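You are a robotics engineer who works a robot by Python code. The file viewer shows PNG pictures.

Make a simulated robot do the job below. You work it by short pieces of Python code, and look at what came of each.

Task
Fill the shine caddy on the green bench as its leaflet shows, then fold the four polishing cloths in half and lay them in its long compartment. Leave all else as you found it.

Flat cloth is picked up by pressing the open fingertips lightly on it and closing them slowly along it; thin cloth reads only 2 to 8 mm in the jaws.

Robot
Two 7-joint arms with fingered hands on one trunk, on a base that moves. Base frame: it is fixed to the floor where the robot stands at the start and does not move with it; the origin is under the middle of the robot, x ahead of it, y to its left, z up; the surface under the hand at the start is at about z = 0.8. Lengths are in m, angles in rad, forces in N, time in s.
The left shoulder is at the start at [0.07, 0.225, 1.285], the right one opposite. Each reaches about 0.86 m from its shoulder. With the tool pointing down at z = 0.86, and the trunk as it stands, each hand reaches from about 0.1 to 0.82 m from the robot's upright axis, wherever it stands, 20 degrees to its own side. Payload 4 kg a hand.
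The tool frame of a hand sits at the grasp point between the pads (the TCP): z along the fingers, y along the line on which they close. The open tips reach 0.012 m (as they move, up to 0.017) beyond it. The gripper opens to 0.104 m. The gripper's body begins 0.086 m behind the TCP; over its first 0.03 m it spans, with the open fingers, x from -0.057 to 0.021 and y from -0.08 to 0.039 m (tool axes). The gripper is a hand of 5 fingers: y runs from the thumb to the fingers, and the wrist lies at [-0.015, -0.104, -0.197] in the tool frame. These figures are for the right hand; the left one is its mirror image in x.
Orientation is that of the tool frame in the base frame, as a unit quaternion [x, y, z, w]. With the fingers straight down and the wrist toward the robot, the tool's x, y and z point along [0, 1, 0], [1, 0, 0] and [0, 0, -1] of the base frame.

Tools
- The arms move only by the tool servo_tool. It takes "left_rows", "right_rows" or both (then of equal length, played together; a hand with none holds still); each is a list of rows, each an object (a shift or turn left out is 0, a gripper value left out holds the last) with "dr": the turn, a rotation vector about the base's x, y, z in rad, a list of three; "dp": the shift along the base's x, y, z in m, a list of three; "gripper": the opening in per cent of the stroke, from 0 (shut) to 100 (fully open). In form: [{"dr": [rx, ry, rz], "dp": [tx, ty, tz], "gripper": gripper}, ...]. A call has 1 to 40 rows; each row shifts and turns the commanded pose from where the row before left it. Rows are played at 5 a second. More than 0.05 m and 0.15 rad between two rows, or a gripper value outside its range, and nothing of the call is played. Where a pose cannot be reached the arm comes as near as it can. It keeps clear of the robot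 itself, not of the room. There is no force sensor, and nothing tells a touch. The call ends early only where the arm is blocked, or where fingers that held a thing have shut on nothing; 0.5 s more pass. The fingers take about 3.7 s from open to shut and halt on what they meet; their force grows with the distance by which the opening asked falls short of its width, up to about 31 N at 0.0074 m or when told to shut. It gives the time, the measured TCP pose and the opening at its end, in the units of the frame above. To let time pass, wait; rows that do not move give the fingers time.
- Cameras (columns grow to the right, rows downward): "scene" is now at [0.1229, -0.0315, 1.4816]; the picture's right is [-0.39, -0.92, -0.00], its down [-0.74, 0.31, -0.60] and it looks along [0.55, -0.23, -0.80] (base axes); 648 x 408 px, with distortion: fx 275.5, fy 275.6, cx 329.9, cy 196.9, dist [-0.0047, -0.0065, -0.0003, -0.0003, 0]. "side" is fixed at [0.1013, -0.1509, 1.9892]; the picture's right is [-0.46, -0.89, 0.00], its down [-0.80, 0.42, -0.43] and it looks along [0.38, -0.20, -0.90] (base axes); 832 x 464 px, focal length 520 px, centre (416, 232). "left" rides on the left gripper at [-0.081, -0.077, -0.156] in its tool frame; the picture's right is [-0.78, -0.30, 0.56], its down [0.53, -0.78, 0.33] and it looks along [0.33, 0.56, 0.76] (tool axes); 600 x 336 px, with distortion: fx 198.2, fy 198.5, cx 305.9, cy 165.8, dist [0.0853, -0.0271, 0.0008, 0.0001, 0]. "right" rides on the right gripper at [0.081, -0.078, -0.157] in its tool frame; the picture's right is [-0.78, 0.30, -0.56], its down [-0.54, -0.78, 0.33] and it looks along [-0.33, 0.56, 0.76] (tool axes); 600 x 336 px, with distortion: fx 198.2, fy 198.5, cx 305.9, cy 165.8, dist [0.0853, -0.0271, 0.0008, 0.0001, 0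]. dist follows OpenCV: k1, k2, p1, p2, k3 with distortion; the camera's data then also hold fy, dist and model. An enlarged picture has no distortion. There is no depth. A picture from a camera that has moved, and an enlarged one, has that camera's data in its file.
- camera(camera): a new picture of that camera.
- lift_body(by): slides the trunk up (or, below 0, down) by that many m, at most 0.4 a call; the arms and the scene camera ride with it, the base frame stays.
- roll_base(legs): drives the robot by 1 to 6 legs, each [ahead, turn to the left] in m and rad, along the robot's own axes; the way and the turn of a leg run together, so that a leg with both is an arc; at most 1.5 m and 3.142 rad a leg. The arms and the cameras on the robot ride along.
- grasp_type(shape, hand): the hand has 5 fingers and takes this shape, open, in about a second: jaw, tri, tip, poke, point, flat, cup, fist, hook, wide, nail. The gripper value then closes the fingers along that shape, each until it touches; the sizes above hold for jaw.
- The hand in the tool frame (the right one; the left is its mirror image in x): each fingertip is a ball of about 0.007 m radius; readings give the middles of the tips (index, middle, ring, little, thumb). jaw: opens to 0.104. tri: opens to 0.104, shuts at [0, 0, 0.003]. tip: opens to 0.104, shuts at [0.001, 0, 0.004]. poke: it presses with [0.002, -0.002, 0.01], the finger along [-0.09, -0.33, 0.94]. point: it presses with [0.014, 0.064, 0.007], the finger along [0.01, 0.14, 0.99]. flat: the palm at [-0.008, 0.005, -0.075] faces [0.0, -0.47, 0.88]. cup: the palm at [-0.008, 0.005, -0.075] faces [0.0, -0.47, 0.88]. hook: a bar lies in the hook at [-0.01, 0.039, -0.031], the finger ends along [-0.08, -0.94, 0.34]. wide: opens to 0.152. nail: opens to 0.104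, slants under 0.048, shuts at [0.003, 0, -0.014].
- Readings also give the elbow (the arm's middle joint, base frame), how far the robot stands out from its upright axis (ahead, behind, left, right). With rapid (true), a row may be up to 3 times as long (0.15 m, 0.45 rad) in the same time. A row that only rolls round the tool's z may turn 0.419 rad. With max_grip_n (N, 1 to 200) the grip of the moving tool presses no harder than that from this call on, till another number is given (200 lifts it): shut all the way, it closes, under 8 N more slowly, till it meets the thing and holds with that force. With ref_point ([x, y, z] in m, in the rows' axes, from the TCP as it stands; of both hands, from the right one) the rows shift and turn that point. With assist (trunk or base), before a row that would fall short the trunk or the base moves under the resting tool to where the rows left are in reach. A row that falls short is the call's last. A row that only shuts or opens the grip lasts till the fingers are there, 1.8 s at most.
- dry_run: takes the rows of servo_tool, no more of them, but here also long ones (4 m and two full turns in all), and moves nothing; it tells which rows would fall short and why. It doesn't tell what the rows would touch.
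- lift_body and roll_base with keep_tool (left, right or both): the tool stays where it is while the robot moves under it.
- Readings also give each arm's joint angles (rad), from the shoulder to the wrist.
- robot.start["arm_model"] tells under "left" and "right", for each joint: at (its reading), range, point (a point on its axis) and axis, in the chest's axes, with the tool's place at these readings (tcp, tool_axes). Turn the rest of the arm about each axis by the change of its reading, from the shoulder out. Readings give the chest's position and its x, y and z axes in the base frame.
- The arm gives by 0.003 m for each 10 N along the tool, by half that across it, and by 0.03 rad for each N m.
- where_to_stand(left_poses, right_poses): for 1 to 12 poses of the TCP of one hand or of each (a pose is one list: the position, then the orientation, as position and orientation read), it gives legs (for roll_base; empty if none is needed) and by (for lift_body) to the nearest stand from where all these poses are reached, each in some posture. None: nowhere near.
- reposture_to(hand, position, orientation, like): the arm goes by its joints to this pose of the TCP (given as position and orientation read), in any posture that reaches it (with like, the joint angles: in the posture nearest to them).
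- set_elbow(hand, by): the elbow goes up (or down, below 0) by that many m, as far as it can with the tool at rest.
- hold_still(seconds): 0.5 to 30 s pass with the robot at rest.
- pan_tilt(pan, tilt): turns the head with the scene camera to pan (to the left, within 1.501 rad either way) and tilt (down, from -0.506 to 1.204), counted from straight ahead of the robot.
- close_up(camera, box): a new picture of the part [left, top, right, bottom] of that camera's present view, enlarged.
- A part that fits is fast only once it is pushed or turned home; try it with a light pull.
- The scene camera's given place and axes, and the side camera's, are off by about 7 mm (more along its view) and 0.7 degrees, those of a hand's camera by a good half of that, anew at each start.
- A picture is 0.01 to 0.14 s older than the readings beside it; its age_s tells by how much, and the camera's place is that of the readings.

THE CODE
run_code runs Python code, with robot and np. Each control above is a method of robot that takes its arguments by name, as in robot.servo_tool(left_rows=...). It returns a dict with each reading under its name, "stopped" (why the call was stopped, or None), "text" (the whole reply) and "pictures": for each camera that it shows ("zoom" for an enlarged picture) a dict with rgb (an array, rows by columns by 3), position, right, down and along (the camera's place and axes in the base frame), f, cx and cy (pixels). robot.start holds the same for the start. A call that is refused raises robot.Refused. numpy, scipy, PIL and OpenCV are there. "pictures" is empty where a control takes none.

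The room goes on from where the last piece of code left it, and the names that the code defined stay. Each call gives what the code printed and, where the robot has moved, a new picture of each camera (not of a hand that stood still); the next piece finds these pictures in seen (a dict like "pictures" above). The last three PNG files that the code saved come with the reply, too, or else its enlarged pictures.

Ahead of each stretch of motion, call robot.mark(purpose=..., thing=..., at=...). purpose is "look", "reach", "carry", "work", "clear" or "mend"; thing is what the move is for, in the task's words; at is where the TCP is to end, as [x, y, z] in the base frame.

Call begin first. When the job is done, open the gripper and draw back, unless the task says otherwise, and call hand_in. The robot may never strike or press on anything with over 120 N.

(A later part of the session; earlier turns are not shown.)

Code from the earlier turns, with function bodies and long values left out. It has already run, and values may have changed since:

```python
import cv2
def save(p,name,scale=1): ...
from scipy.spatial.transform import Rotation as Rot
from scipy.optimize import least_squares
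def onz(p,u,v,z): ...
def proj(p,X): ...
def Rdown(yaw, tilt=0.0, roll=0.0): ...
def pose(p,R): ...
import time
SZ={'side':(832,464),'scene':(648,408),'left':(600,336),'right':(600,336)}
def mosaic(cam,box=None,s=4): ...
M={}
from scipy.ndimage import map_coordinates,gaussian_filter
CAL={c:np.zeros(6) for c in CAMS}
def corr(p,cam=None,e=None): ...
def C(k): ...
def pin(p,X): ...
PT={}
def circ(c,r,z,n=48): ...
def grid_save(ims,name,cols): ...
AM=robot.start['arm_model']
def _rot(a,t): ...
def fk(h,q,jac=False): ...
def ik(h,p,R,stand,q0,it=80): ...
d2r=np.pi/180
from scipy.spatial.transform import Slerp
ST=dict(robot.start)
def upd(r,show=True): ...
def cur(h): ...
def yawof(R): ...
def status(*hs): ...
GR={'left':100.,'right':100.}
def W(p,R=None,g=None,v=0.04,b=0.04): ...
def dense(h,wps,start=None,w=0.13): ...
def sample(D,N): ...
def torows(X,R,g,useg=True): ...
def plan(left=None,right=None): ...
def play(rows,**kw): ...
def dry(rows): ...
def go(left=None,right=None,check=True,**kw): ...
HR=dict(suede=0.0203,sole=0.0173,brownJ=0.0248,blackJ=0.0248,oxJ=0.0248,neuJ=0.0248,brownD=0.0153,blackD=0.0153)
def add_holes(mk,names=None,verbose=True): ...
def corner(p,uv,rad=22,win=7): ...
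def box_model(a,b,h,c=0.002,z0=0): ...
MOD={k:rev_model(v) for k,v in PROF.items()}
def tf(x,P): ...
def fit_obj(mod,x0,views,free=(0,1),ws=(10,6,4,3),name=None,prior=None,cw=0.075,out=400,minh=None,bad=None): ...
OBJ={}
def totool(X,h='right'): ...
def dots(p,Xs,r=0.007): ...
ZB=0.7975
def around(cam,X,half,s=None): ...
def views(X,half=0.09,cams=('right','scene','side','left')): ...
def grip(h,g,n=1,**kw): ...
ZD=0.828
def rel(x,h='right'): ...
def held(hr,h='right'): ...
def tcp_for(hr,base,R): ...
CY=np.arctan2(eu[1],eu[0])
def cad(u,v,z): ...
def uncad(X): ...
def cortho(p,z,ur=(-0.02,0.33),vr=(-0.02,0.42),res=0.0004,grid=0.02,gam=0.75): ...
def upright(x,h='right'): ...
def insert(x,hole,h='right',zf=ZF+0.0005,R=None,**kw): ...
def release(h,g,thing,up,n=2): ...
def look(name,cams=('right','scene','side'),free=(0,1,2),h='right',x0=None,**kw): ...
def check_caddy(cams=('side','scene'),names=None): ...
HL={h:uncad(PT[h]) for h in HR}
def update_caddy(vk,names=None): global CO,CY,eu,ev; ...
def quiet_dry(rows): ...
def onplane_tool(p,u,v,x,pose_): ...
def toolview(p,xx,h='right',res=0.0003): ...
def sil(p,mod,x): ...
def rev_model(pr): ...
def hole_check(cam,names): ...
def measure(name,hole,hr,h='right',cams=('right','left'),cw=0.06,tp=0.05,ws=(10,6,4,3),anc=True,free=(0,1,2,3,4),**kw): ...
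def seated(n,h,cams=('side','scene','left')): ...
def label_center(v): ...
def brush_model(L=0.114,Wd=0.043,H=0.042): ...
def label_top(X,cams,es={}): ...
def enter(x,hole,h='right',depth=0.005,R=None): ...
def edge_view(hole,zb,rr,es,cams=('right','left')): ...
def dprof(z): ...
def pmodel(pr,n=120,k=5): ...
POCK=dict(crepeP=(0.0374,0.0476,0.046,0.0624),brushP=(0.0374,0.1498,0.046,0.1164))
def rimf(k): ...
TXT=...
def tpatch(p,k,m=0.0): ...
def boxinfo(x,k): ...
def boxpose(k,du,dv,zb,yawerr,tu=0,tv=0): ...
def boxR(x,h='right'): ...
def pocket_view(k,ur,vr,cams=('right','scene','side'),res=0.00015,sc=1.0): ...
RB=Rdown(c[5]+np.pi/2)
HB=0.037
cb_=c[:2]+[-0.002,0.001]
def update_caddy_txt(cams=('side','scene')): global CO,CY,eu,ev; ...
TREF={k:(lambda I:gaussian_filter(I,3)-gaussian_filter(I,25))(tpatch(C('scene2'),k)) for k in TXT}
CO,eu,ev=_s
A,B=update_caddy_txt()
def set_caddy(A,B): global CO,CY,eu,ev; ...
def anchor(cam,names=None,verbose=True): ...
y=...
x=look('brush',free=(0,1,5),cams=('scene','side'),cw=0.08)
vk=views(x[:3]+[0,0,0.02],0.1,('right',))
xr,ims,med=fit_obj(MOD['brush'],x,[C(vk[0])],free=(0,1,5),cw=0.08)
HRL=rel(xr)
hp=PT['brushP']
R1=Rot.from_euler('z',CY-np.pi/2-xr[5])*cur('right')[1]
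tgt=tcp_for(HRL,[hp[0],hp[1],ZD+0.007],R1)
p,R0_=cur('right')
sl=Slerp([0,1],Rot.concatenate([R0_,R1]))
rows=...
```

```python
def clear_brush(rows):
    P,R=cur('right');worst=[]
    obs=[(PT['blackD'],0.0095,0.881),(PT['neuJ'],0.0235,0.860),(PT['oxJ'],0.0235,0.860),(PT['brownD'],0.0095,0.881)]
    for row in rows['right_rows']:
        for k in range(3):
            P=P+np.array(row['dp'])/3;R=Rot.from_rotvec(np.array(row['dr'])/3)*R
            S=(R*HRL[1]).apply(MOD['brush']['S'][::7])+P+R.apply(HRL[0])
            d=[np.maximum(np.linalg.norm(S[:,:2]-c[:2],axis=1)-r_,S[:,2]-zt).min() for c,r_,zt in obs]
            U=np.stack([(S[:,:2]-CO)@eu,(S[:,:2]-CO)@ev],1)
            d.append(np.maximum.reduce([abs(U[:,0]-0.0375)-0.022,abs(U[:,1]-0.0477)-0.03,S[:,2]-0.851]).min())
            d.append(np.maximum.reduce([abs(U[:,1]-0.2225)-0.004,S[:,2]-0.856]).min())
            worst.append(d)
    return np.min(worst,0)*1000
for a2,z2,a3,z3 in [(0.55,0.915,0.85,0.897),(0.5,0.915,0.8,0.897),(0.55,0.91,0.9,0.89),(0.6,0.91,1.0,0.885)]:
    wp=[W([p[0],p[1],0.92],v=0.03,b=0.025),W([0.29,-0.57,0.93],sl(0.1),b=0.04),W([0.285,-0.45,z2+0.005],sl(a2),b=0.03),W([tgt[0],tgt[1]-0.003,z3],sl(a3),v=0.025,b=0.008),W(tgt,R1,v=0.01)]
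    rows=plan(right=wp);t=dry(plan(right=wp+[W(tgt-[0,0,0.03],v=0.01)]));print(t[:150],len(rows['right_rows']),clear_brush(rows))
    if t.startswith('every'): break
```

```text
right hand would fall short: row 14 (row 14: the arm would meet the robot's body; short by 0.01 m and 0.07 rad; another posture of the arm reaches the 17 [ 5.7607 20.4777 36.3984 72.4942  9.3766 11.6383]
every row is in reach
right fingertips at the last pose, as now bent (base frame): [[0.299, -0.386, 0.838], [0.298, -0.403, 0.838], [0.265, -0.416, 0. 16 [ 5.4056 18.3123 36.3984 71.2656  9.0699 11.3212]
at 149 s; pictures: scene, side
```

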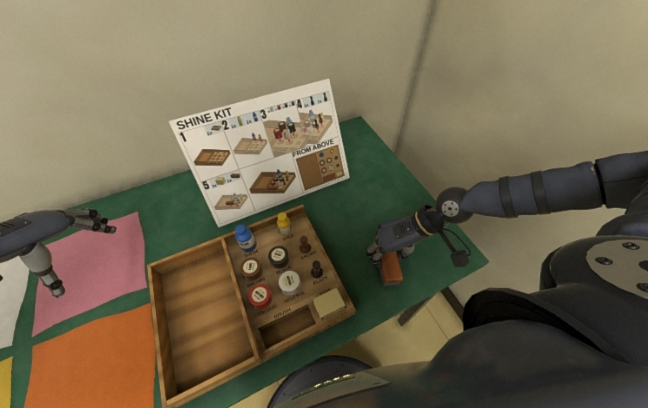

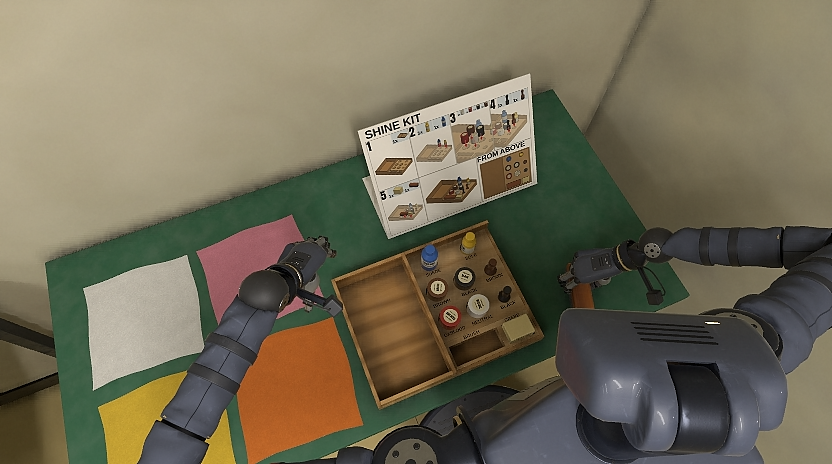

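```python
wp=[W([p[0],p[1],0.925],v=0.03,b=0.025),W([0.285,-0.57,0.94],sl(0.08),v=0.03,b=0.04),W([0.282,-0.45,0.93],sl(0.45),v=0.025,b=0.025),W([tgt[0],tgt[1]-0.002,0.897],sl(0.78),v=0.02,b=0.008),W(tgt,R1,v=0.008)]
rows=plan(right=wp);t=dry(plan(right=wp+[W(tgt-[0,0,0.03],v=0.01)]));print(t[:150],len(rows['right_rows']),clear_brush(rows))
assert t.startswith('every') and clear_brush(rows).min()>8
r=play(rows);status('right');print(ST['right_fingertips'],cur('right')[0]-tgt)
pocket_view('brushP',(-0.005,0.085),(0.07,0.23),res=0.00015)
```

```text
every row is in reach
right fingertips at the last pose, as now bent (base frame): [[0.299, -0.385, 0.838], [0.298, -0.402, 0.838], [0.265, -0.416, 0. 20 [13.1883 18.7863 36.3984 73.518  10.8102 10.5576]
right [ 0.2739 -0.3918  0.8714] yaw -4.1 z [ 0.0001  0.0028 -1.    ] w 0.0384 q [0.499, 0.333, -1.62, 2.231, -0.169, -1.861, 1.513] elb [0.178, -0.703, 1.004]
t 153.4 base [-0.0003, -0.3602, -0.134] chest [-0.0001, -0.3626, 1.2841]
[[0.008, 0.0249, 0.0038], [-0.0088, 0.0245, 0.0031], [-0.0242, -0.0048, -0.0661], [-0.0374, -0.0065, -0.0701], [-0.0008, -0.0294, 0.0027]] [ 0.0002 -0.0002 -0.0004]
right [-0.0411  0.2265] 1.027800684900772
scene [-0.1219  0.1252] 1.4739683245331998
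side [-0.1531  0.3778] 1.9863083831632427
at 153 s; pictures: scene, right, side, a.png, b.png, c.png
```

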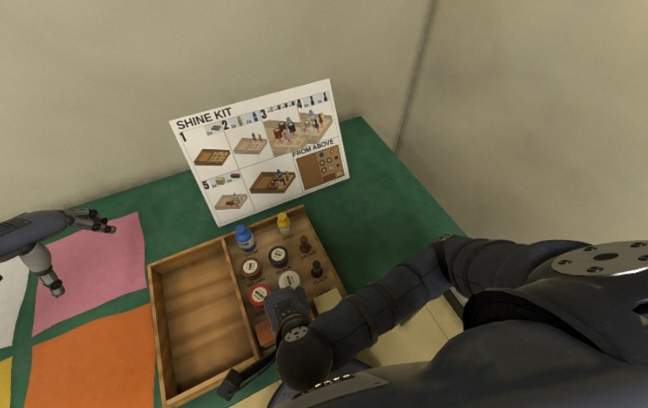

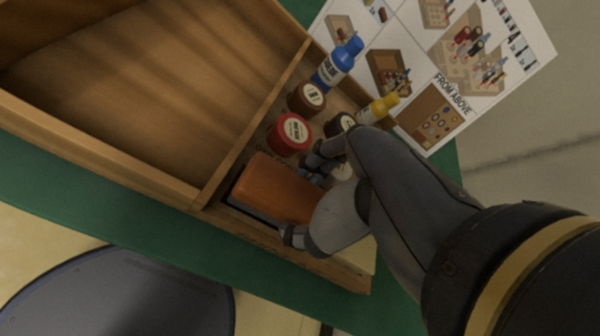

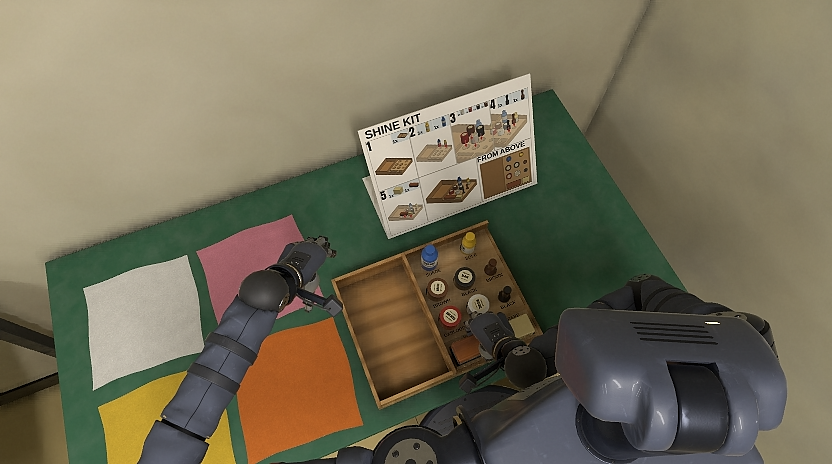

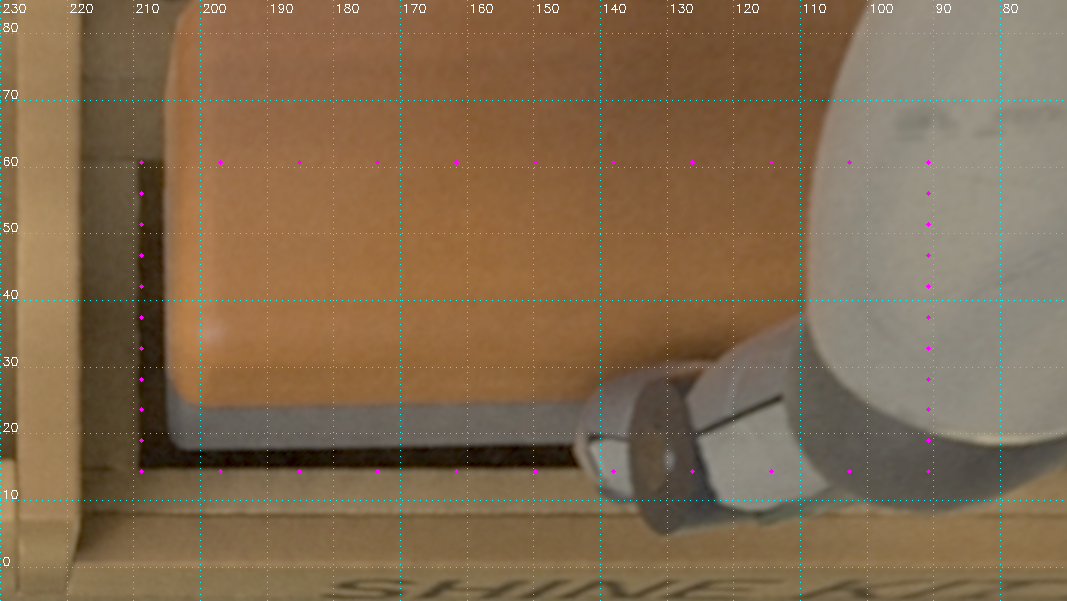

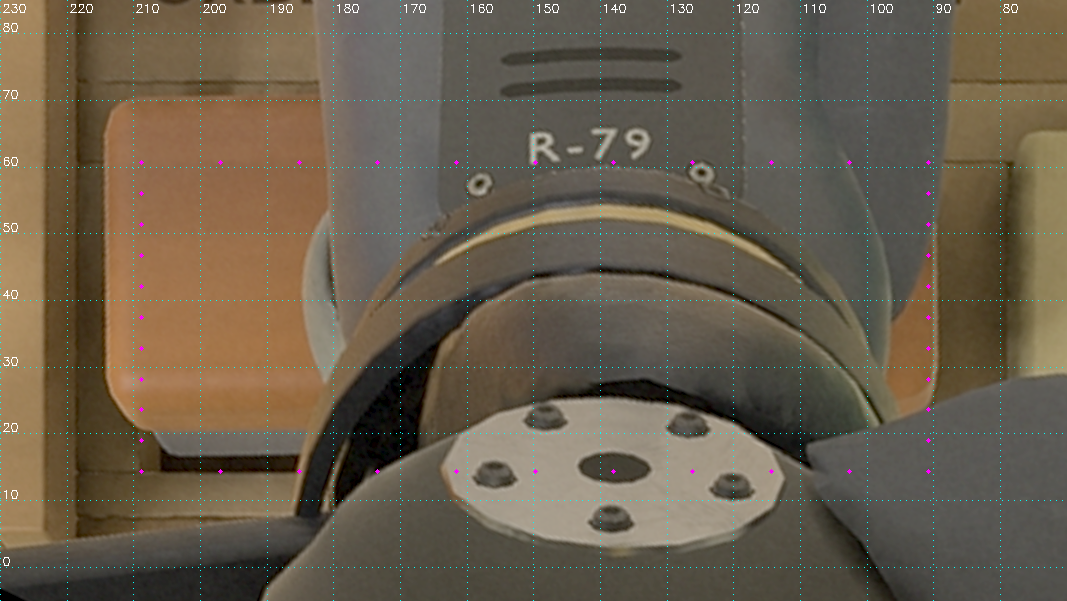

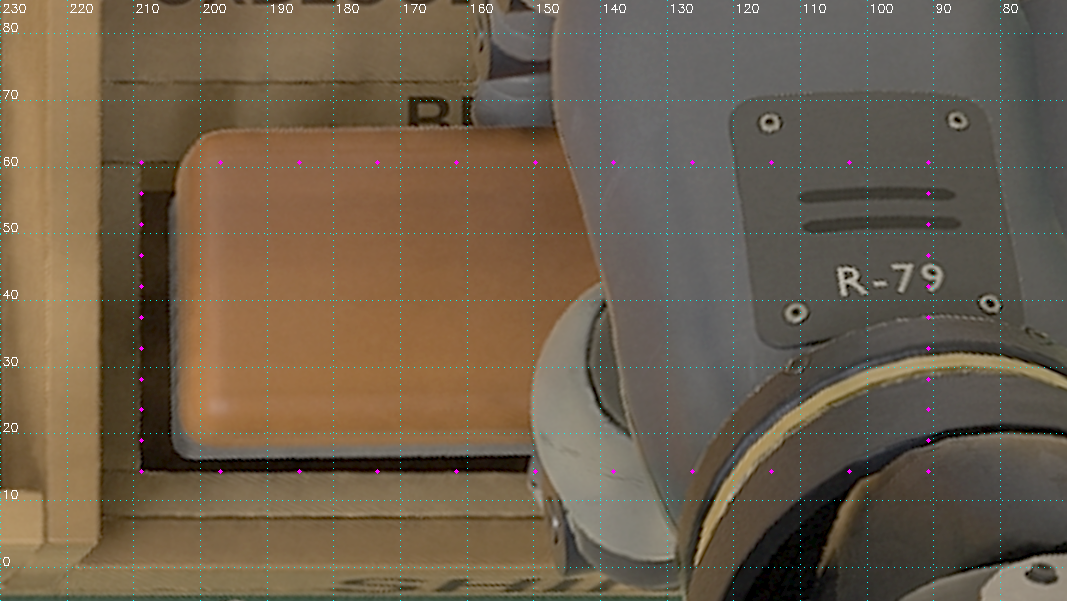

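```python
kp=[k for k in M if k.startswith('right')][-1];print(kp)
a0=M[kp];a1=around('right',held(HRL)[:3]+[0,0,0.02],0.1)
def common(p):
    k=900/p['f'];A=np.array([[k,0,430-k*p['cx']],[0,k,20-k*p['cy']]]);return (255*(cv2.warpAffine(p['rgb'],A,(600,480),flags=cv2.INTER_CUBIC)/255.)**0.6).astype(np.uint8)
i0,i1=common(a0),common(a1)
e_=cv2.Canny(cv2.GaussianBlur(i0,(0,0),2),10,25)>0;i2=i1.copy();i2[e_]=(0,255,255)
grid_save([i0,i2],'a.png',2)
```

```text
right67
at 153 s; pictures: a.png
```

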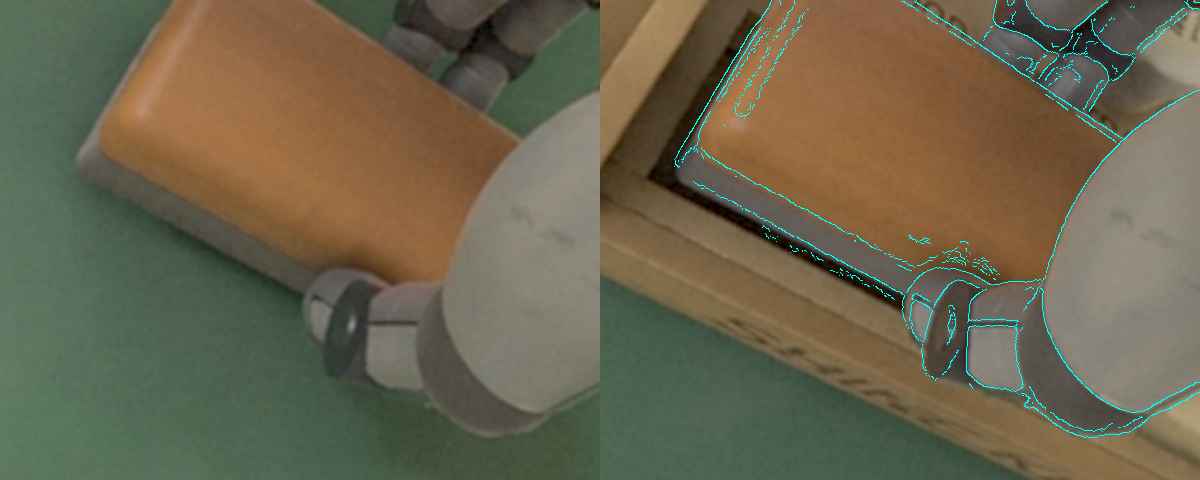

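```python
x=boxpose('brushP',-0.9,0.1,0.8346,0.5)
HRL=enter(x,'brushP',R=boxR(x));status('right');print(ST['right_fingertips'])
pocket_view('brushP',(-0.005,0.085),(0.07,0.23),res=0.00018)
```

```text
tcp off mm [ 0.0151 -0.2352  0.1   ] chest [-0.0003, -0.3625, 1.2841]
right [ 0.2748 -0.3922  0.8599] yaw -4.6 z [ 0.  0. -1.] w 0.0384 q [0.487, 0.34, -1.623, 2.197, -0.183, -1.829, 1.525] elb [0.173, -0.705, 1.003]
t 154.8 base [-0.0003, -0.3602, -0.134] chest [-0.0003, -0.3625, 1.2841]
[[0.008, 0.0249, 0.0038], [-0.0088, 0.0245, 0.0031], [-0.0242, -0.0048, -0.0661], [-0.0374, -0.0065, -0.0701], [-0.0008, -0.0294, 0.0027]]
right [-0.0395  0.227 ] 1.016204974992819
scene [-0.1221  0.1251] 1.4739677283755694
side [-0.1531  0.3778] 1.9863083831632427
at 155 s; pictures: scene, right, side, a.png, b.png, c.png
```

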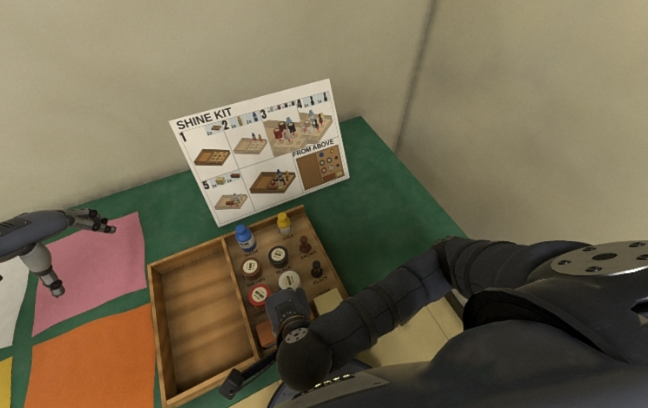

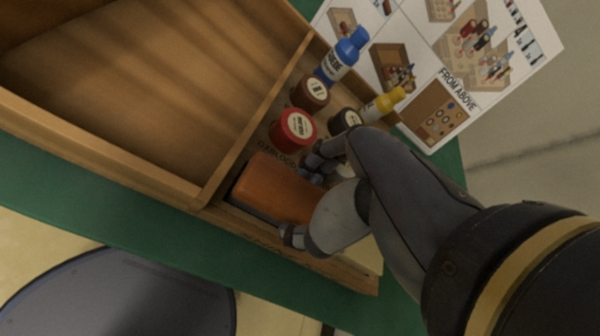

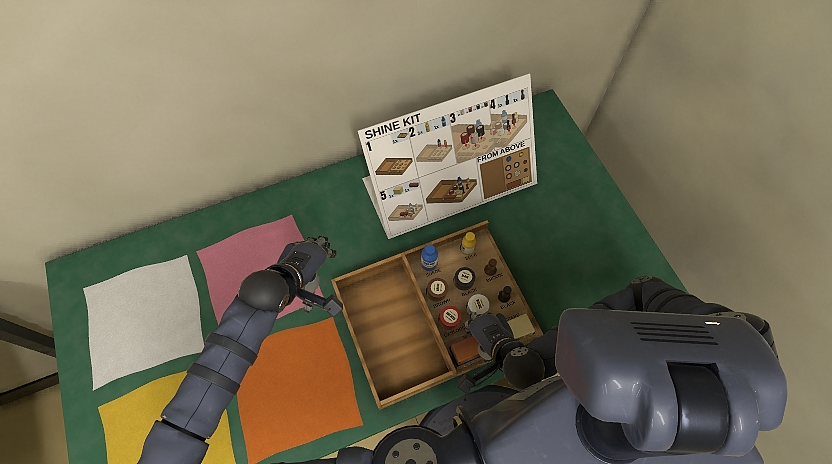

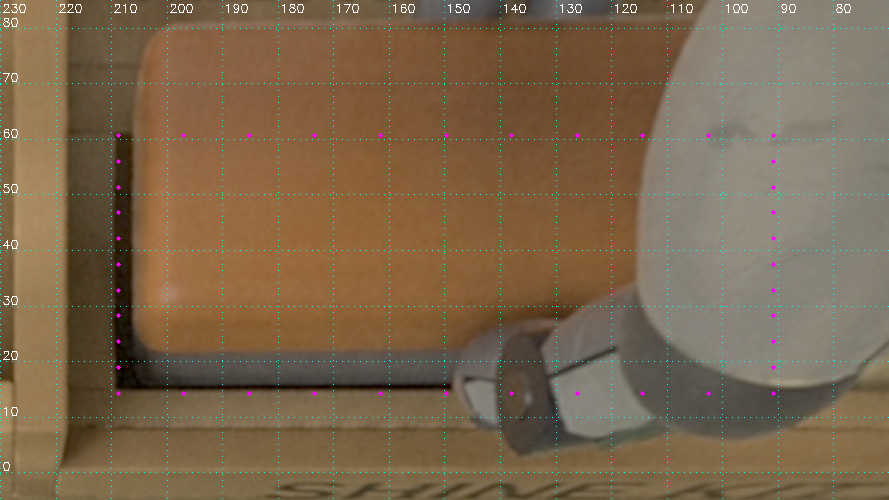

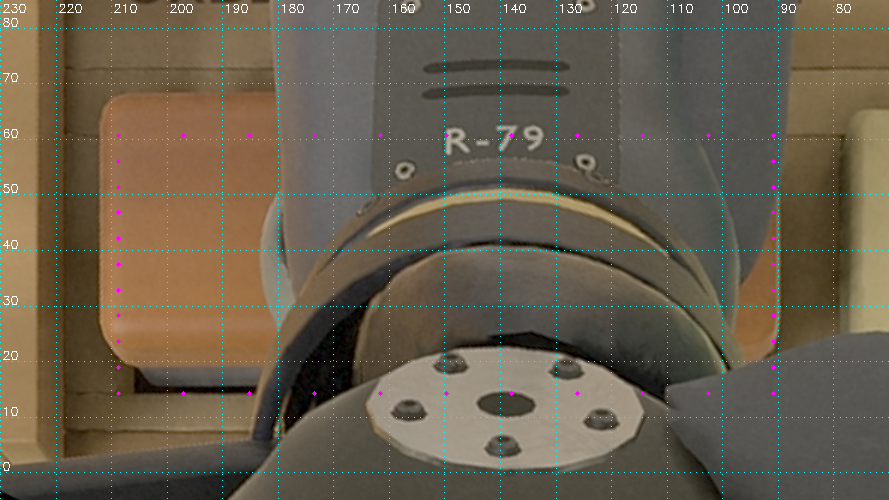

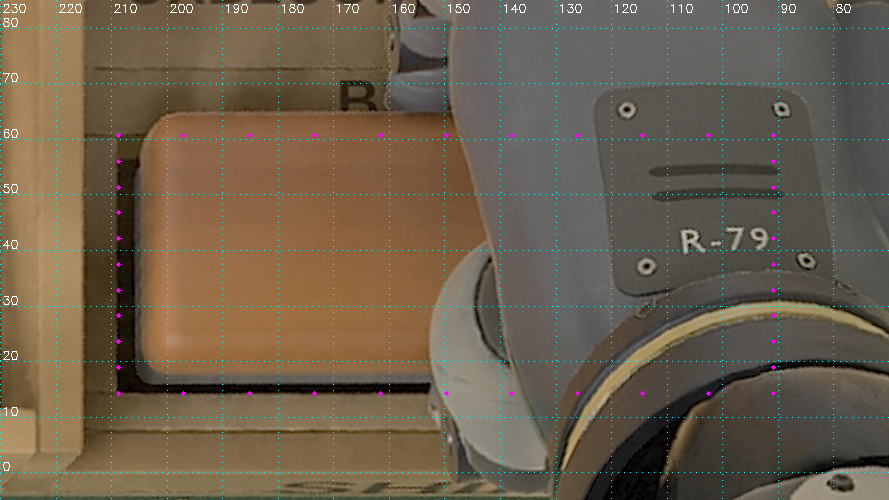

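```python
p,R=cur('right');tg=p+[0,0.0002,-0.0165]
r=go(right=[W(tg,v=0.006)]);print((cur('right')[0]-tg)*1000,ST['chest position'])
assert np.abs(cur('right')[0]-tg).max()<0.0017
p,Rp=cur('right')
release('right',54,'shoe brush',0.90);print(ST['right_gripper_width'],cur('right')[0]-p,ST['right_fingertips'])
pocket_view('brushP',(-0.005,0.085),(0.07,0.23),res=0.00018,cams=('right','side'))
```

```text
[0.1 0.6 0.7] [-0.0003, -0.3624, 1.2837]
0.0571 [ 0.0002 -0.0003 -0.0003] [[0.009, 0.0346, 0.0032], [-0.009, 0.0362, 0.0047], [-0.0249, -0.006, -0.058], [-0.0371, -0.0083, -0.0643], [0.0003, -0.0357, 0.0033]]
right [-0.0393  0.2276] 1.0003042692911988
side [-0.1531  0.3778] 1.9863083831632427
at 158 s; pictures: scene, right, side, a.png, b.png
```

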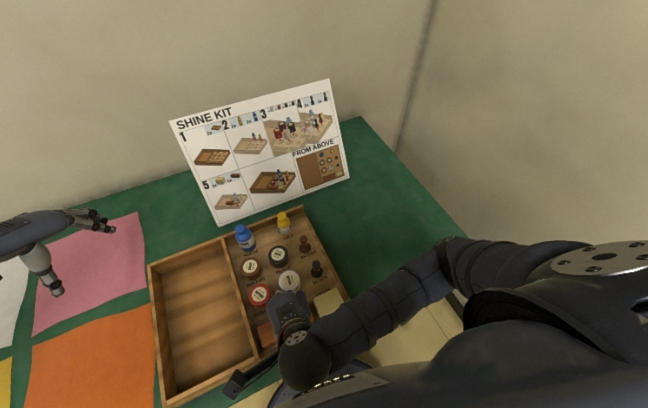

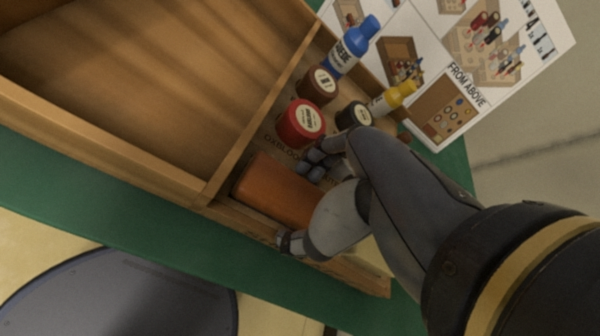

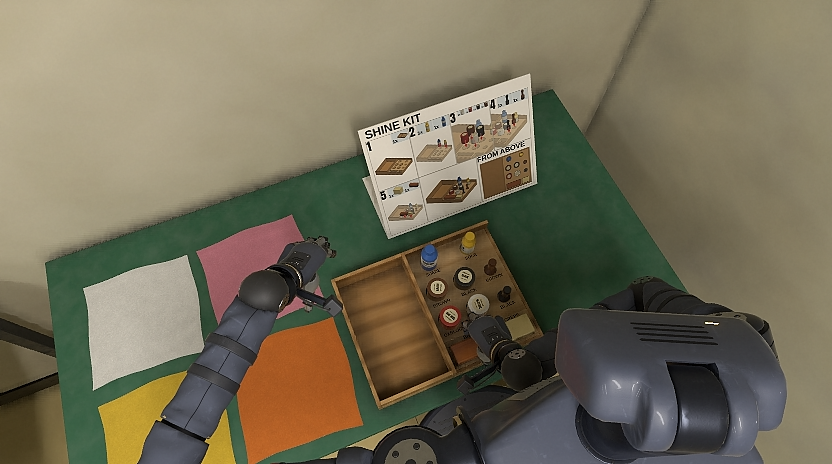

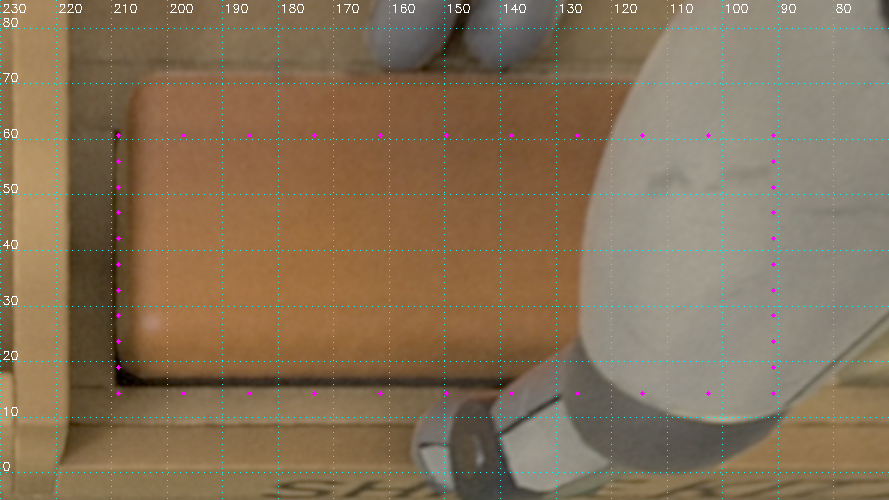

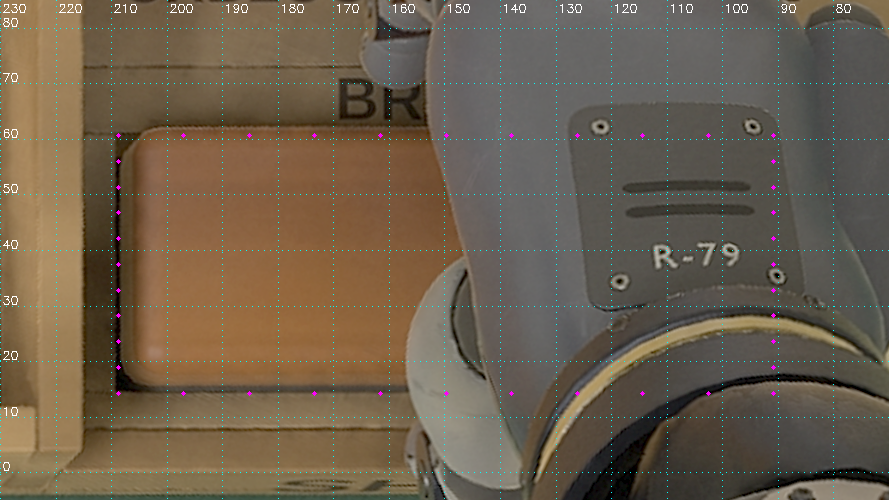

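```python
p=C('side1');PT['whFL']=onz(p,*corner(M['side1'],pin(p,[0.838,0.375,0.798])[0],rad=30),0.798);PT['whNL']=onz(p,*corner(M['side1'],pin(p,[0.587,0.406,0.798])[0],rad=30),0.798)
PT['yelNL']=PT['yelNR']+PT['yelFL']-PT['yelFR']
CL={}
for n,k in dict(orange='or',yellow='yel',pink='pink',white='wh').items():
    FL,FR,NL,NR=[PT[k+s][:2] for s in ('FL','FR','NL','NR')];c=(FL+FR+NL+NR)/4;e=(FL+FR-NL-NR)/2
    CL[n]=dict(c=c,yaw=np.arctan2(e[1],e[0]),L=np.linalg.norm(e),Wd=np.linalg.norm(FL+NL-FR-NR)/2);print(n,CL[n])
SEP=0.08
def pair(c,yaw,z,lean=0.,tilt=0.,sep=None):
    sep=SEP if sep is None else sep;e=np.array([np.cos(yaw),np.sin(yaw)])
    Rl=Rot.from_rotvec(np.r_[np.sin(yaw),-np.cos(yaw),0]*lean)
    return (np.r_[c[:2]+sep*e,z],Rl*Rdown(yaw-np.pi/2,tilt)),(np.r_[c[:2]-sep*e,z],Rl*Rdown(yaw+np.pi/2,tilt))
def evalstand(stand,names,lean=0.):
    ql=np.array(ST['left_joint angles']);qr=np.array([0.96,1.0,-1.5,1.8,1.3,-0.5,-0.6]);out=[]
    seq=[(n,CL[n]['c'],CL[n]['yaw'],z_) for n in names for z_ in (0.806,0.93)]+[('wall',cad(0.1505,0.41,0),CY,0.91),('place',cad(0.1505,0.285,0),CY,0.825),('up',cad(0.1505,0.285,0),CY,0.92)]
    for n,c,yaw,z_ in seq:
        (pl,Rl),(pr,Rr)=pair(c,yaw,z_,lean)
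        a,el,ml,Pl=ik('left',pl,Rl,stand,ql,50);b,er,mr,Pr=ik('right',pr,Rr,stand,qr,50)
        if el<1e-3: ql=a
        if er<1e-3: qr=b
        cam=pr+Rr.apply([0.081,-0.078,-0.157]);d=min(np.linalg.norm(cam[:2]-stand[:2]),np.linalg.norm(Pr[5][:2]-stand[:2])-0.03)
        out.append((n,z_,max(el,er),ml,mr,a[3],b[3],d))
    return out
def score(o): return min(min(x[3],x[4],(x[5]-0.3),(x[6]-0.3),(x[7]-0.16)*8)-100*x[2] for x in o)
import itertools
for names in (['orange','yellow'],['pink','white'],['orange','yellow','pink','white']):
    res=[]
    for bx,by,hd,cz in itertools.product([0.0,0.05,0.1],[0.03,0.1,0.17],[-0.1,-0.3],[1.285,1.18]):
        st=np.array([bx,by,hd,cz]);res.append((round(score(evalstand(st,names)),2),st.tolist()))
    print(names,sorted(res)[::-1][:6])
```

```text
orange {'c': array([0.3866, 0.0103]), 'yaw': np.float64(-0.14335218548551673), 'L': np.float64(0.2524805813498645), 'Wd': np.float64(0.24964820208783806)}
yellow {'c': array([0.4091, 0.2893]), 'yaw': np.float64(-0.07366042021736478), 'L': np.float64(0.25248808952980234), 'Wd': np.float64(0.2496344505218138)}
pink {'c': array([ 0.6708, -0.0129]), 'yaw': np.float64(-0.05554423559081177), 'L': np.float64(0.25304630775106407), 'Wd': np.float64(0.24963988357424693)}
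white {'c': array([0.6936, 0.2665]), 'yaw': np.float64(-0.1250394501997143), 'L': np.float64(0.2527954544085056), 'Wd': np.float64(0.24979874475969235)}
['orange', 'yellow'] [(np.float64(0.12), [0.0, 0.1, -0.3, 1.18]), (np.float64(0.11), [0.05, 0.1, -0.3, 1.18]), (np.float64(0.11), [0.0, 0.03, -0.1, 1.18]), (np.float64(0.1), [0.1, 0.1, -0.3, 1.285]), (np.float64(0.1), [0.05, 0.1, -0.3, 1.285]), (np.float64(0.09), [0.05, 0.03, -0.1, 1.285])]
['pink', 'white'] [(np.float64(-2.92), [0.1, 0.1, -0.1, 1.18]), (np.float64(-3.49), [0.1, 0.17, -0.3, 1.18]), (np.float64(-5.43), [0.1, 0.03, -0.1, 1.18]), (np.float64(-7.54), [0.1, 0.1, -0.3, 1.18]), (np.float64(-7.62), [0.1, 0.17, -0.3, 1.285]), (np.float64(-7.69), [0.05, 0.1, -0.1, 1.18])]
['orange', 'yellow', 'pink', 'white'] [(np.float64(-3.61), [0.1, 0.17, -0.3, 1.18]), (np.float64(-5.43), [0.1, 0.03, -0.1, 1.18]), (np.float64(-7.54), [0.1, 0.1, -0.3, 1.18]), (np.float64(-7.61), [0.1, 0.17, -0.3, 1.285]), (np.float64(-7.71), [0.05, 0.1, -0.1, 1.18]), (np.float64(-9.53), [0.05, 0.17, -0.3, 1.18])]
at 158 s; pictures: none, as the robot has not moved
```

```python
def show(st,names,lean=0.):
    print(st,names,lean)
    for x_ in evalstand(np.array(st),names,lean): print('   %s z%.2f e%.3f mL%.2f mR%.2f elL%.2f elR%.2f d%.3f'%x_)
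show([0.05,0.1,-0.3,1.285],['orange','yellow'])
show([0.1,0.12,-0.2,1.18],['pink','white'])
show([0.1,0.12,-0.2,1.18],['pink','white'],15*d2r)
show([0.06,0.12,-0.25,1.2],['pink','white'],25*d2r)
st=np.array([0.05,0.1,-0.3,1.285])
(pl,Rl),(pr,Rr)=pair(cad(0.1505,0.285,0),CY,0.825);print(ik('left',pl,Rl,st,ST['left_joint angles'])[0],Rl.as_matrix())
(pl,Rl),(pr,Rr)=pair(CL['yellow']['c'],CL['yellow']['yaw'],0.806);print(ik('left',pl,Rl,st,ST['left_joint angles'])[0],ik('right',pr,Rr,st,[0.96,1.0,-1.5,1.8,1.3,-0.5,-0.6])[0])
```

```text
[0.05, 0.1, -0.3, 1.285] ['orange', 'yellow'] 0.0
   orange z0.81 e0.000 mL0.86 mR0.53 elL1.65 elR1.98 d0.220
   orange z0.93 e0.000 mL0.59 mR0.24 elL1.92 elR2.27 d0.220
   yellow z0.81 e0.000 mL0.77 mR0.20 elL1.75 elR1.39 d0.229
   yellow z0.93 e0.000 mL0.50 mR0.17 elL2.02 elR1.66 d0.229
   wall z0.91 e0.000 mL0.60 mR0.41 elL1.46 elR2.11 d0.361
   place z0.82 e0.000 mL0.10 mR0.78 elL0.64 elR1.74 d0.468
   up z0.92 e0.000 mL0.22 mR0.58 elL0.96 elR1.94 d0.468
[0.1, 0.12, -0.2, 1.18] ['pink', 'white'] 0.0
   pink z0.81 e0.000 mL0.40 mR0.89 elL0.44 elR1.44 d0.453
   pink z0.93 e0.000 mL0.52 mR0.75 elL0.75 elR1.58 d0.453
   white z0.81 e0.000 mL0.62 mR0.14 elL0.70 elR0.88 d0.433
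   white z0.93 e0.000 mL0.50 mR0.18 elL0.92 elR1.07 d0.433
   wall z0.91 e0.000 mL0.46 mR0.07 elL1.57 elR2.44 d0.356
   place z0.82 e0.000 mL0.02 mR0.43 elL0.89 elR2.08 d0.470
   up z0.92 e0.000 mL0.06 mR0.32 elL1.03 elR2.20 d0.470
[0.1, 0.12, -0.2, 1.18] ['pink', 'white'] 0.2617993877991494
   pink z0.81 e0.000 mL0.61 mR0.85 elL0.95 elR1.66 d0.419
   pink z0.93 e0.000 mL0.67 mR0.71 elL1.13 elR1.80 d0.419
   white z0.81 e0.000 mL0.90 mR0.22 elL1.10 elR1.15 d0.398
   white z0.93 e0.000 mL0.73 mR0.24 elL1.26 elR1.31 d0.398
   wall z0.91 e0.040 mL0.45 mR0.00 elL1.72 elR2.51 d0.339
   place z0.82 e0.000 mL0.05 mR0.33 elL1.09 elR2.19 d0.458
   up z0.92 e0.000 mL0.07 mR0.21 elL1.21 elR2.31 d0.458
[0.06, 0.12, -0.25, 1.2] ['pink', 'white'] 0.4363323129985824
   pink z0.81 e0.000 mL0.67 mR0.89 elL0.92 elR1.53 d0.435
   pink z0.93 e0.000 mL0.75 mR0.81 elL1.14 elR1.70 d0.435
   white z0.81 e0.000 mL1.01 mR0.11 elL1.04 elR0.96 d0.417
   white z0.93 e0.000 mL0.88 mR0.15 elL1.25 elR1.18 d0.417
   wall z0.91 e0.000 mL0.50 mR0.01 elL1.73 elR2.51 d0.344
   place z0.82 e0.000 mL0.11 mR0.41 elL1.08 elR2.11 d0.460
   up z0.92 e0.000 mL0.14 mR0.26 elL1.24 elR2.26 d0.460
[ 0.9631 -0.2946 -1.3793  0.6365  1.274  -0.7405 -0.579 ] [[ 0.997  -0.0779  0.    ]
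 [-0.0779 -0.997  -0.    ]
 [ 0.      0.     -1.    ]]
[ 0.4437  1.2455 -1.1387  1.7454  1.855  -0.6597 -1.316 ] [ 0.5032 -0.2012 -1.5106  1.3923  0.6816 -0.9985 -0.3195]
at 158 s; pictures: none, as the robot has not moved
```

```python
from scipy.optimize import minimize
def ik2(h,p,R,stand,q0):
    bx,by,hd,cz=stand;Rb=Rot.from_euler('z',hd).as_matrix();pc=Rb.T@(np.array(p)-[bx,by,cz]);Rc=Rb.T@R.as_matrix()
    lo,hi=np.array(AM[h]['range']).T;q=np.array(q0,float)
    for k in range(45):
        x_,Rt,J,P=fk(h,q,True);e=np.r_[pc-x_,cv2.Rodrigues(Rc@Rt.T)[0].ravel()*0.3];J[3:]*=0.3
        Jp=J.T@np.linalg.inv(J@J.T+1e-4*np.eye(6));g=np.exp(-(q-lo)/0.25)-np.exp(-(hi-q)/0.25)
        dq=Jp@e+(np.eye(7)-Jp@J)@(1.0*g)*(k<38);dq*=min(1,0.3/max(1e-9,np.abs(dq).max()));q=np.clip(q+dq,lo,hi)
    x_,Rt,P=fk(h,q);return q,np.linalg.norm(e),np.minimum(q-lo,hi-q).min(),P@Rb.T+[bx,by,cz]
_ik=ik;ik=lambda h,p,R,s,q,it=0: ik2(h,p,R,s,q)
t0=time.time()
best={}
for names,x0,xmax in ((['orange','yellow'],[0.03,0.08,-0.2,1.25],0.08),(['pink','white'],[0.11,0.1,-0.2,1.2],0.12)):
    f=lambda s:-score(evalstand(s,names))+50*max(0,s[0]-xmax)+20*max(0,1.17-s[3])
    s=minimize(f,x0,method='Nelder-Mead',options=dict(maxfev=70,initial_simplex=[x0]+[np.array(x0)+d for d in np.diag([-0.02,0.03,-0.1,0.04])]))
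    best[names[0]]=s.x;print(-s.fun,time.time()-t0);show(s.x,names)
```

```text
0.1958316711241233 8.29049563407898
[ 0.0605  0.1773 -0.4772  1.1814] ['orange', 'yellow'] 0.0
   orange z0.81 e0.000 mL0.62 mR0.36 elL1.90 elR2.15 d0.270
   orange z0.93 e0.000 mL0.47 mR0.20 elL2.04 elR2.31 d0.270
   yellow z0.81 e0.000 mL0.36 mR0.27 elL2.15 elR1.76 d0.188
   yellow z0.93 e0.000 mL0.20 mR0.20 elL2.32 elR1.90 d0.188
   wall z0.91 e0.000 mL0.68 mR0.49 elL1.54 elR2.02 d0.424
   place z0.82 e0.000 mL0.21 mR0.73 elL0.81 elR1.65 d0.536
   up z0.92 e0.000 mL0.27 mR0.61 elL0.96 elR1.75 d0.536
0.09345224082450101 16.875128269195557
[ 0.1065  0.1278 -0.2607  1.1734] ['pink', 'white'] 0.0
   pink z0.81 e0.000 mL0.57 mR0.84 elL0.70 elR1.41 d0.451
   pink z0.93 e0.000 mL0.67 mR0.85 elL0.91 elR1.55 d0.451
   white z0.81 e0.000 mL0.73 mR0.09 elL0.89 elR0.87 d0.426
   white z0.93 e0.000 mL0.63 mR0.14 elL1.07 elR1.05 d0.426
   wall z0.91 e0.000 mL0.52 mR0.10 elL1.62 elR2.42 d0.360
   place z0.82 e0.000 mL0.09 mR0.46 elL0.97 elR2.06 d0.475
   up z0.92 e0.000 mL0.12 mR0.35 elL1.09 elR2.16 d0.475
at 158 s; pictures: none, as the robot has not moved
```

```python
STN=np.array([0.048,0.152,-0.33]);STO=np.array([-0.0002,-0.3625,-0.133])
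def restand(P,R,a,b):
    Rz=Rot.from_euler('z',b[2]-a[2]);return Rz.apply(P-np.r_[a[:2],0])+np.r_[b[:2],0],Rz*R
(pl,Rl),(pr,Rr)=pair(CL['orange']['c'],CL['orange']['yaw'],1.0,tilt=1*d2r)
pl2,Rl2=restand(pl,Rl,STN,STO);pr2,Rr2=restand(pr,Rr,STN,STO);print(pl2,pr2,yawof(Rl2)/d2r,yawof(Rr2)/d2r)
p,R0_=cur('right');sl=Slerp([0,1],Rot.concatenate([R0_,Rr2]));pL,RL=cur('left')
rows=plan(right=[W([p[0],p[1],0.878],v=0.015,b=0.01),W([p[0]+0.02,p[1]-0.01,0.92],sl(0.25),v=0.025,b=0.02),W(pr2,Rr2)],left=[W([0.50,-0.27,1.04],Rdown(-65*d2r),b=0.08),W(pl2,Rl2)])
print(len(rows['left_rows']),dry(rows))
def cams_gap(rows):
    P={h:cur(h) for h in ('left','right')};o=[]
    body={'right':np.array([[0.081,-0.078,-0.157],[0.04,-0.09,-0.17],[-0.015,-0.104,-0.197],[-0.017,-0.03,-0.12],[-0.02,0.02,-0.08],[-0.045,0.02,-0.08],[0.005,0.02,-0.08],[-0.02,0.055,-0.03],[0,-0.055,-0.05]])}
    body['left']=body['right']*[-1,1,1]
    for i in range(len(rows['left_rows'])):
        for h in P: r_=rows[h+'_rows'][i];P[h]=(P[h][0]+r_['dp'],Rot.from_rotvec(r_['dr'])*P[h][1])
        A,B=[P[h][1].apply(body[h])+P[h][0] for h in P];o.append(np.linalg.norm(A[:,None]-B[None],axis=2).min())
    return np.round(o,3)
print(cams_gap(rows))
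```

```text
[ 0.4394 -0.4309  1.    ] [ 0.2797 -0.4395  1.    ] -86.92620664821943 93.07379335178058
17 every row is in reach
left fingertips at the last pose, as now bent (base frame): [[0.436, -0.489, 0.998], [0.454, -0.49, 0.997], [0.471, -0.49, 1.001], [0.485, -0.485, 1.02], [0.436, -0.372, 0.997]]
right fingertips at the last pose, as now bent (base frame): [[0.268, -0.405, 0.996], [0.286, -0.404, 0.996], [0.305, -0.446, 1.054], [0.316, -0.447, 1.061], [0.281, -0.475, 0.996]]
[0.303 0.291 0.28  0.276 0.272 0.267 0.24  0.219 0.202 0.182 0.159 0.138 0.124 0.117 0.115 0.106 0.103]
at 158 s; pictures: scene, side
```

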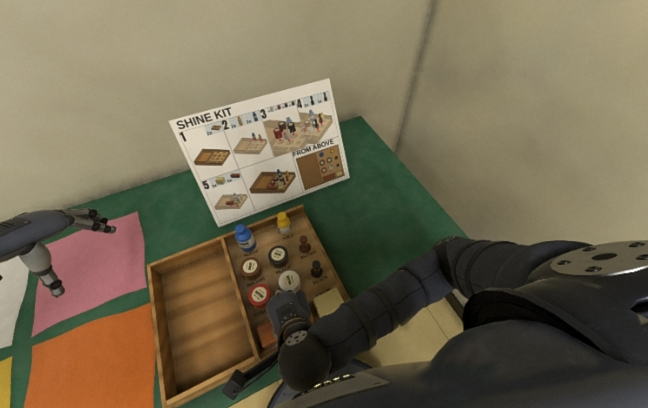

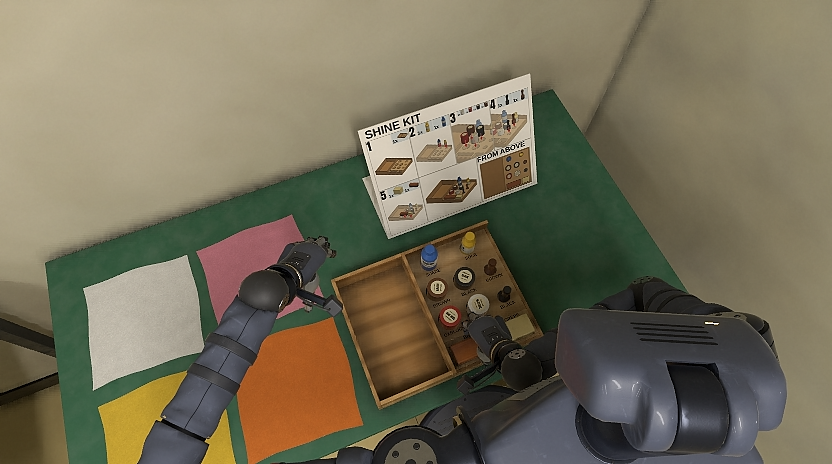

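```python
robot.mark(purpose='clear',thing='shoe brush',at=[float(v) for v in pr2])
r=play(rows);status()
A,B=update_caddy_txt(('side',))
if len(A)>1: set_caddy(A,B)
M['rbody']=mosaic('right',[0,0,300,336],2);save(M['rbody'],'a.png',1.2)
```

```text
left [ 0.4392 -0.4316  1.0004] yaw -86.9 z [ 0.0045 -0.0179 -0.9998] w 0.1037 q [1.234, 0.593, -1.449, 1.923, 1.34, -0.941, -0.093] elb [0.388, -0.018, 1.192]
right [ 0.2798 -0.4393  0.9996] yaw 93.1 z [-0.0005  0.02   -0.9998] w 0.0564 q [1.306, 0.813, -1.648, 2.363, 1.407, -0.864, -0.255] elb [0.239, -0.85, 1.219]
t 161.9 base [-0.0003, -0.3602, -0.134] chest [-0.0002, -0.3626, 1.2836]
side BRUSH 0.95 0.4 0.2
side CREPE 0.84 0.7000000000000001 0.30000000000000004
side OXBLOOD 0.98 0.4 0.2
side SUEDE 0.98 0.30000000000000004 0.5
side SOLE 0.98 0.5 0.5
side BROWNJ 0.98 0.30000000000000004 0.30000000000000004
side BLACKJ 0.98 0.5 0.4
caddy [0.684  0.0247] 0.1044351070839083
at 162 s; pictures: scene, right, left, side, a.png
```

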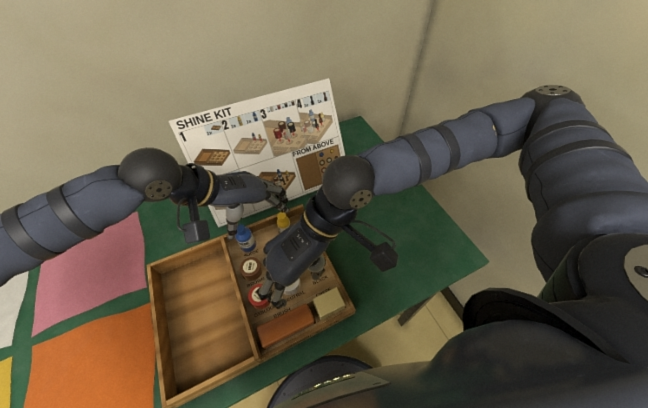

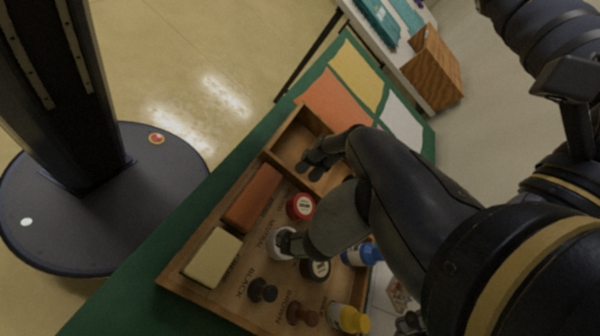

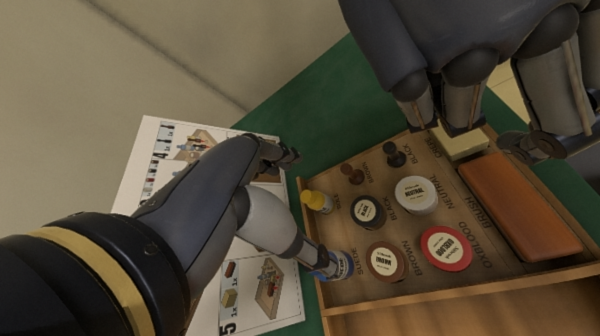

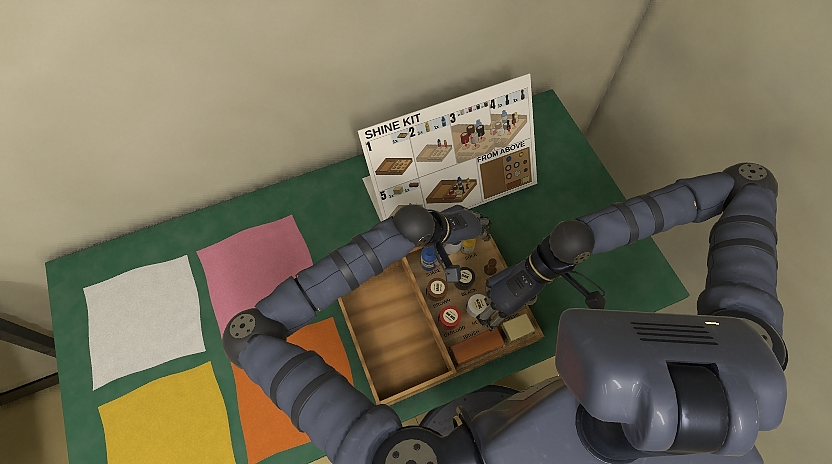

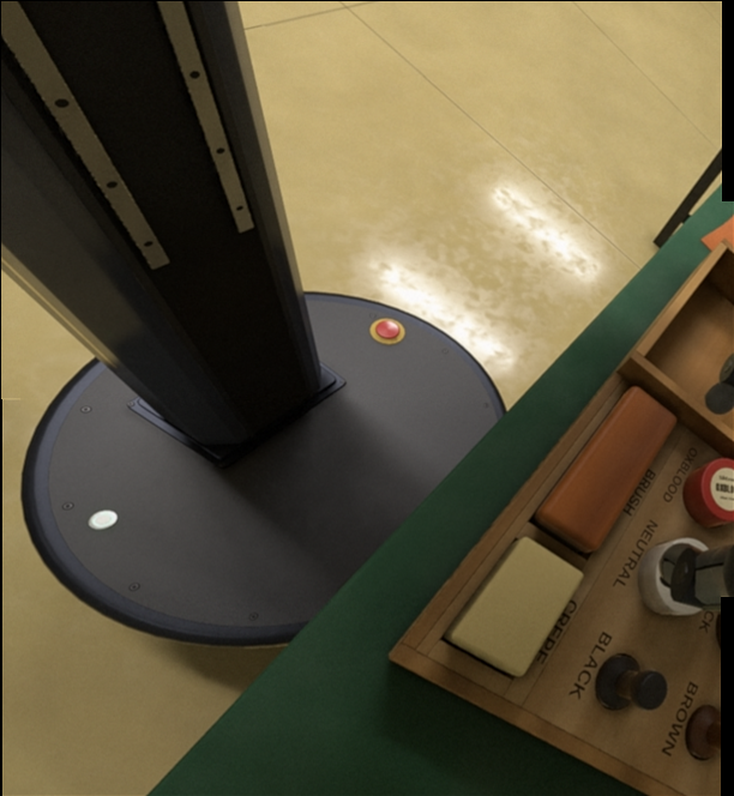

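```python
robot.mark(purpose='reach',thing='orange polishing cloth',at=[float(pr[0]),float(pr[1]),0.91])
upd(robot.grasp_type(shape='jaw',hand='right'));GR['right']=100
r=upd(robot.roll_base(legs=[[0,1.611],[0.5165,0],[0,-1.808]]));print(r['stopped'],ST['robot x, y, heading'])
if not r['stopped']: r=upd(robot.lift_body(by=-0.085))
status();print(ST['trunk travel left (down, up)'],ST['stands out'])
```

```text
None [0.0605, 0.1551, -0.404]
left [ 0.4664 -0.0313  0.9162] yaw -102.3 z [ 0.0001 -0.0181 -0.9998] w 0.1037 q [1.236, 0.593, -1.445, 1.922, 1.342, -0.942, -0.094] elb [0.527, 0.381, 1.107]
right [0.3085 0.0039 0.9152] yaw 77.6 z [ 0.0041  0.0197 -0.9998] w 0.0982 q [1.307, 0.817, -1.646, 2.368, 1.405, -0.866, -0.248] elb [0.161, -0.382, 1.134]
t 175.6 base [0.0605, 0.1551, -0.404] chest [0.0601, 0.1524, 1.198]
[-0.694, 0.246] [0.51, 0.27, 0.46, 0.52]
at 176 s; pictures: scene, right, left, side
```

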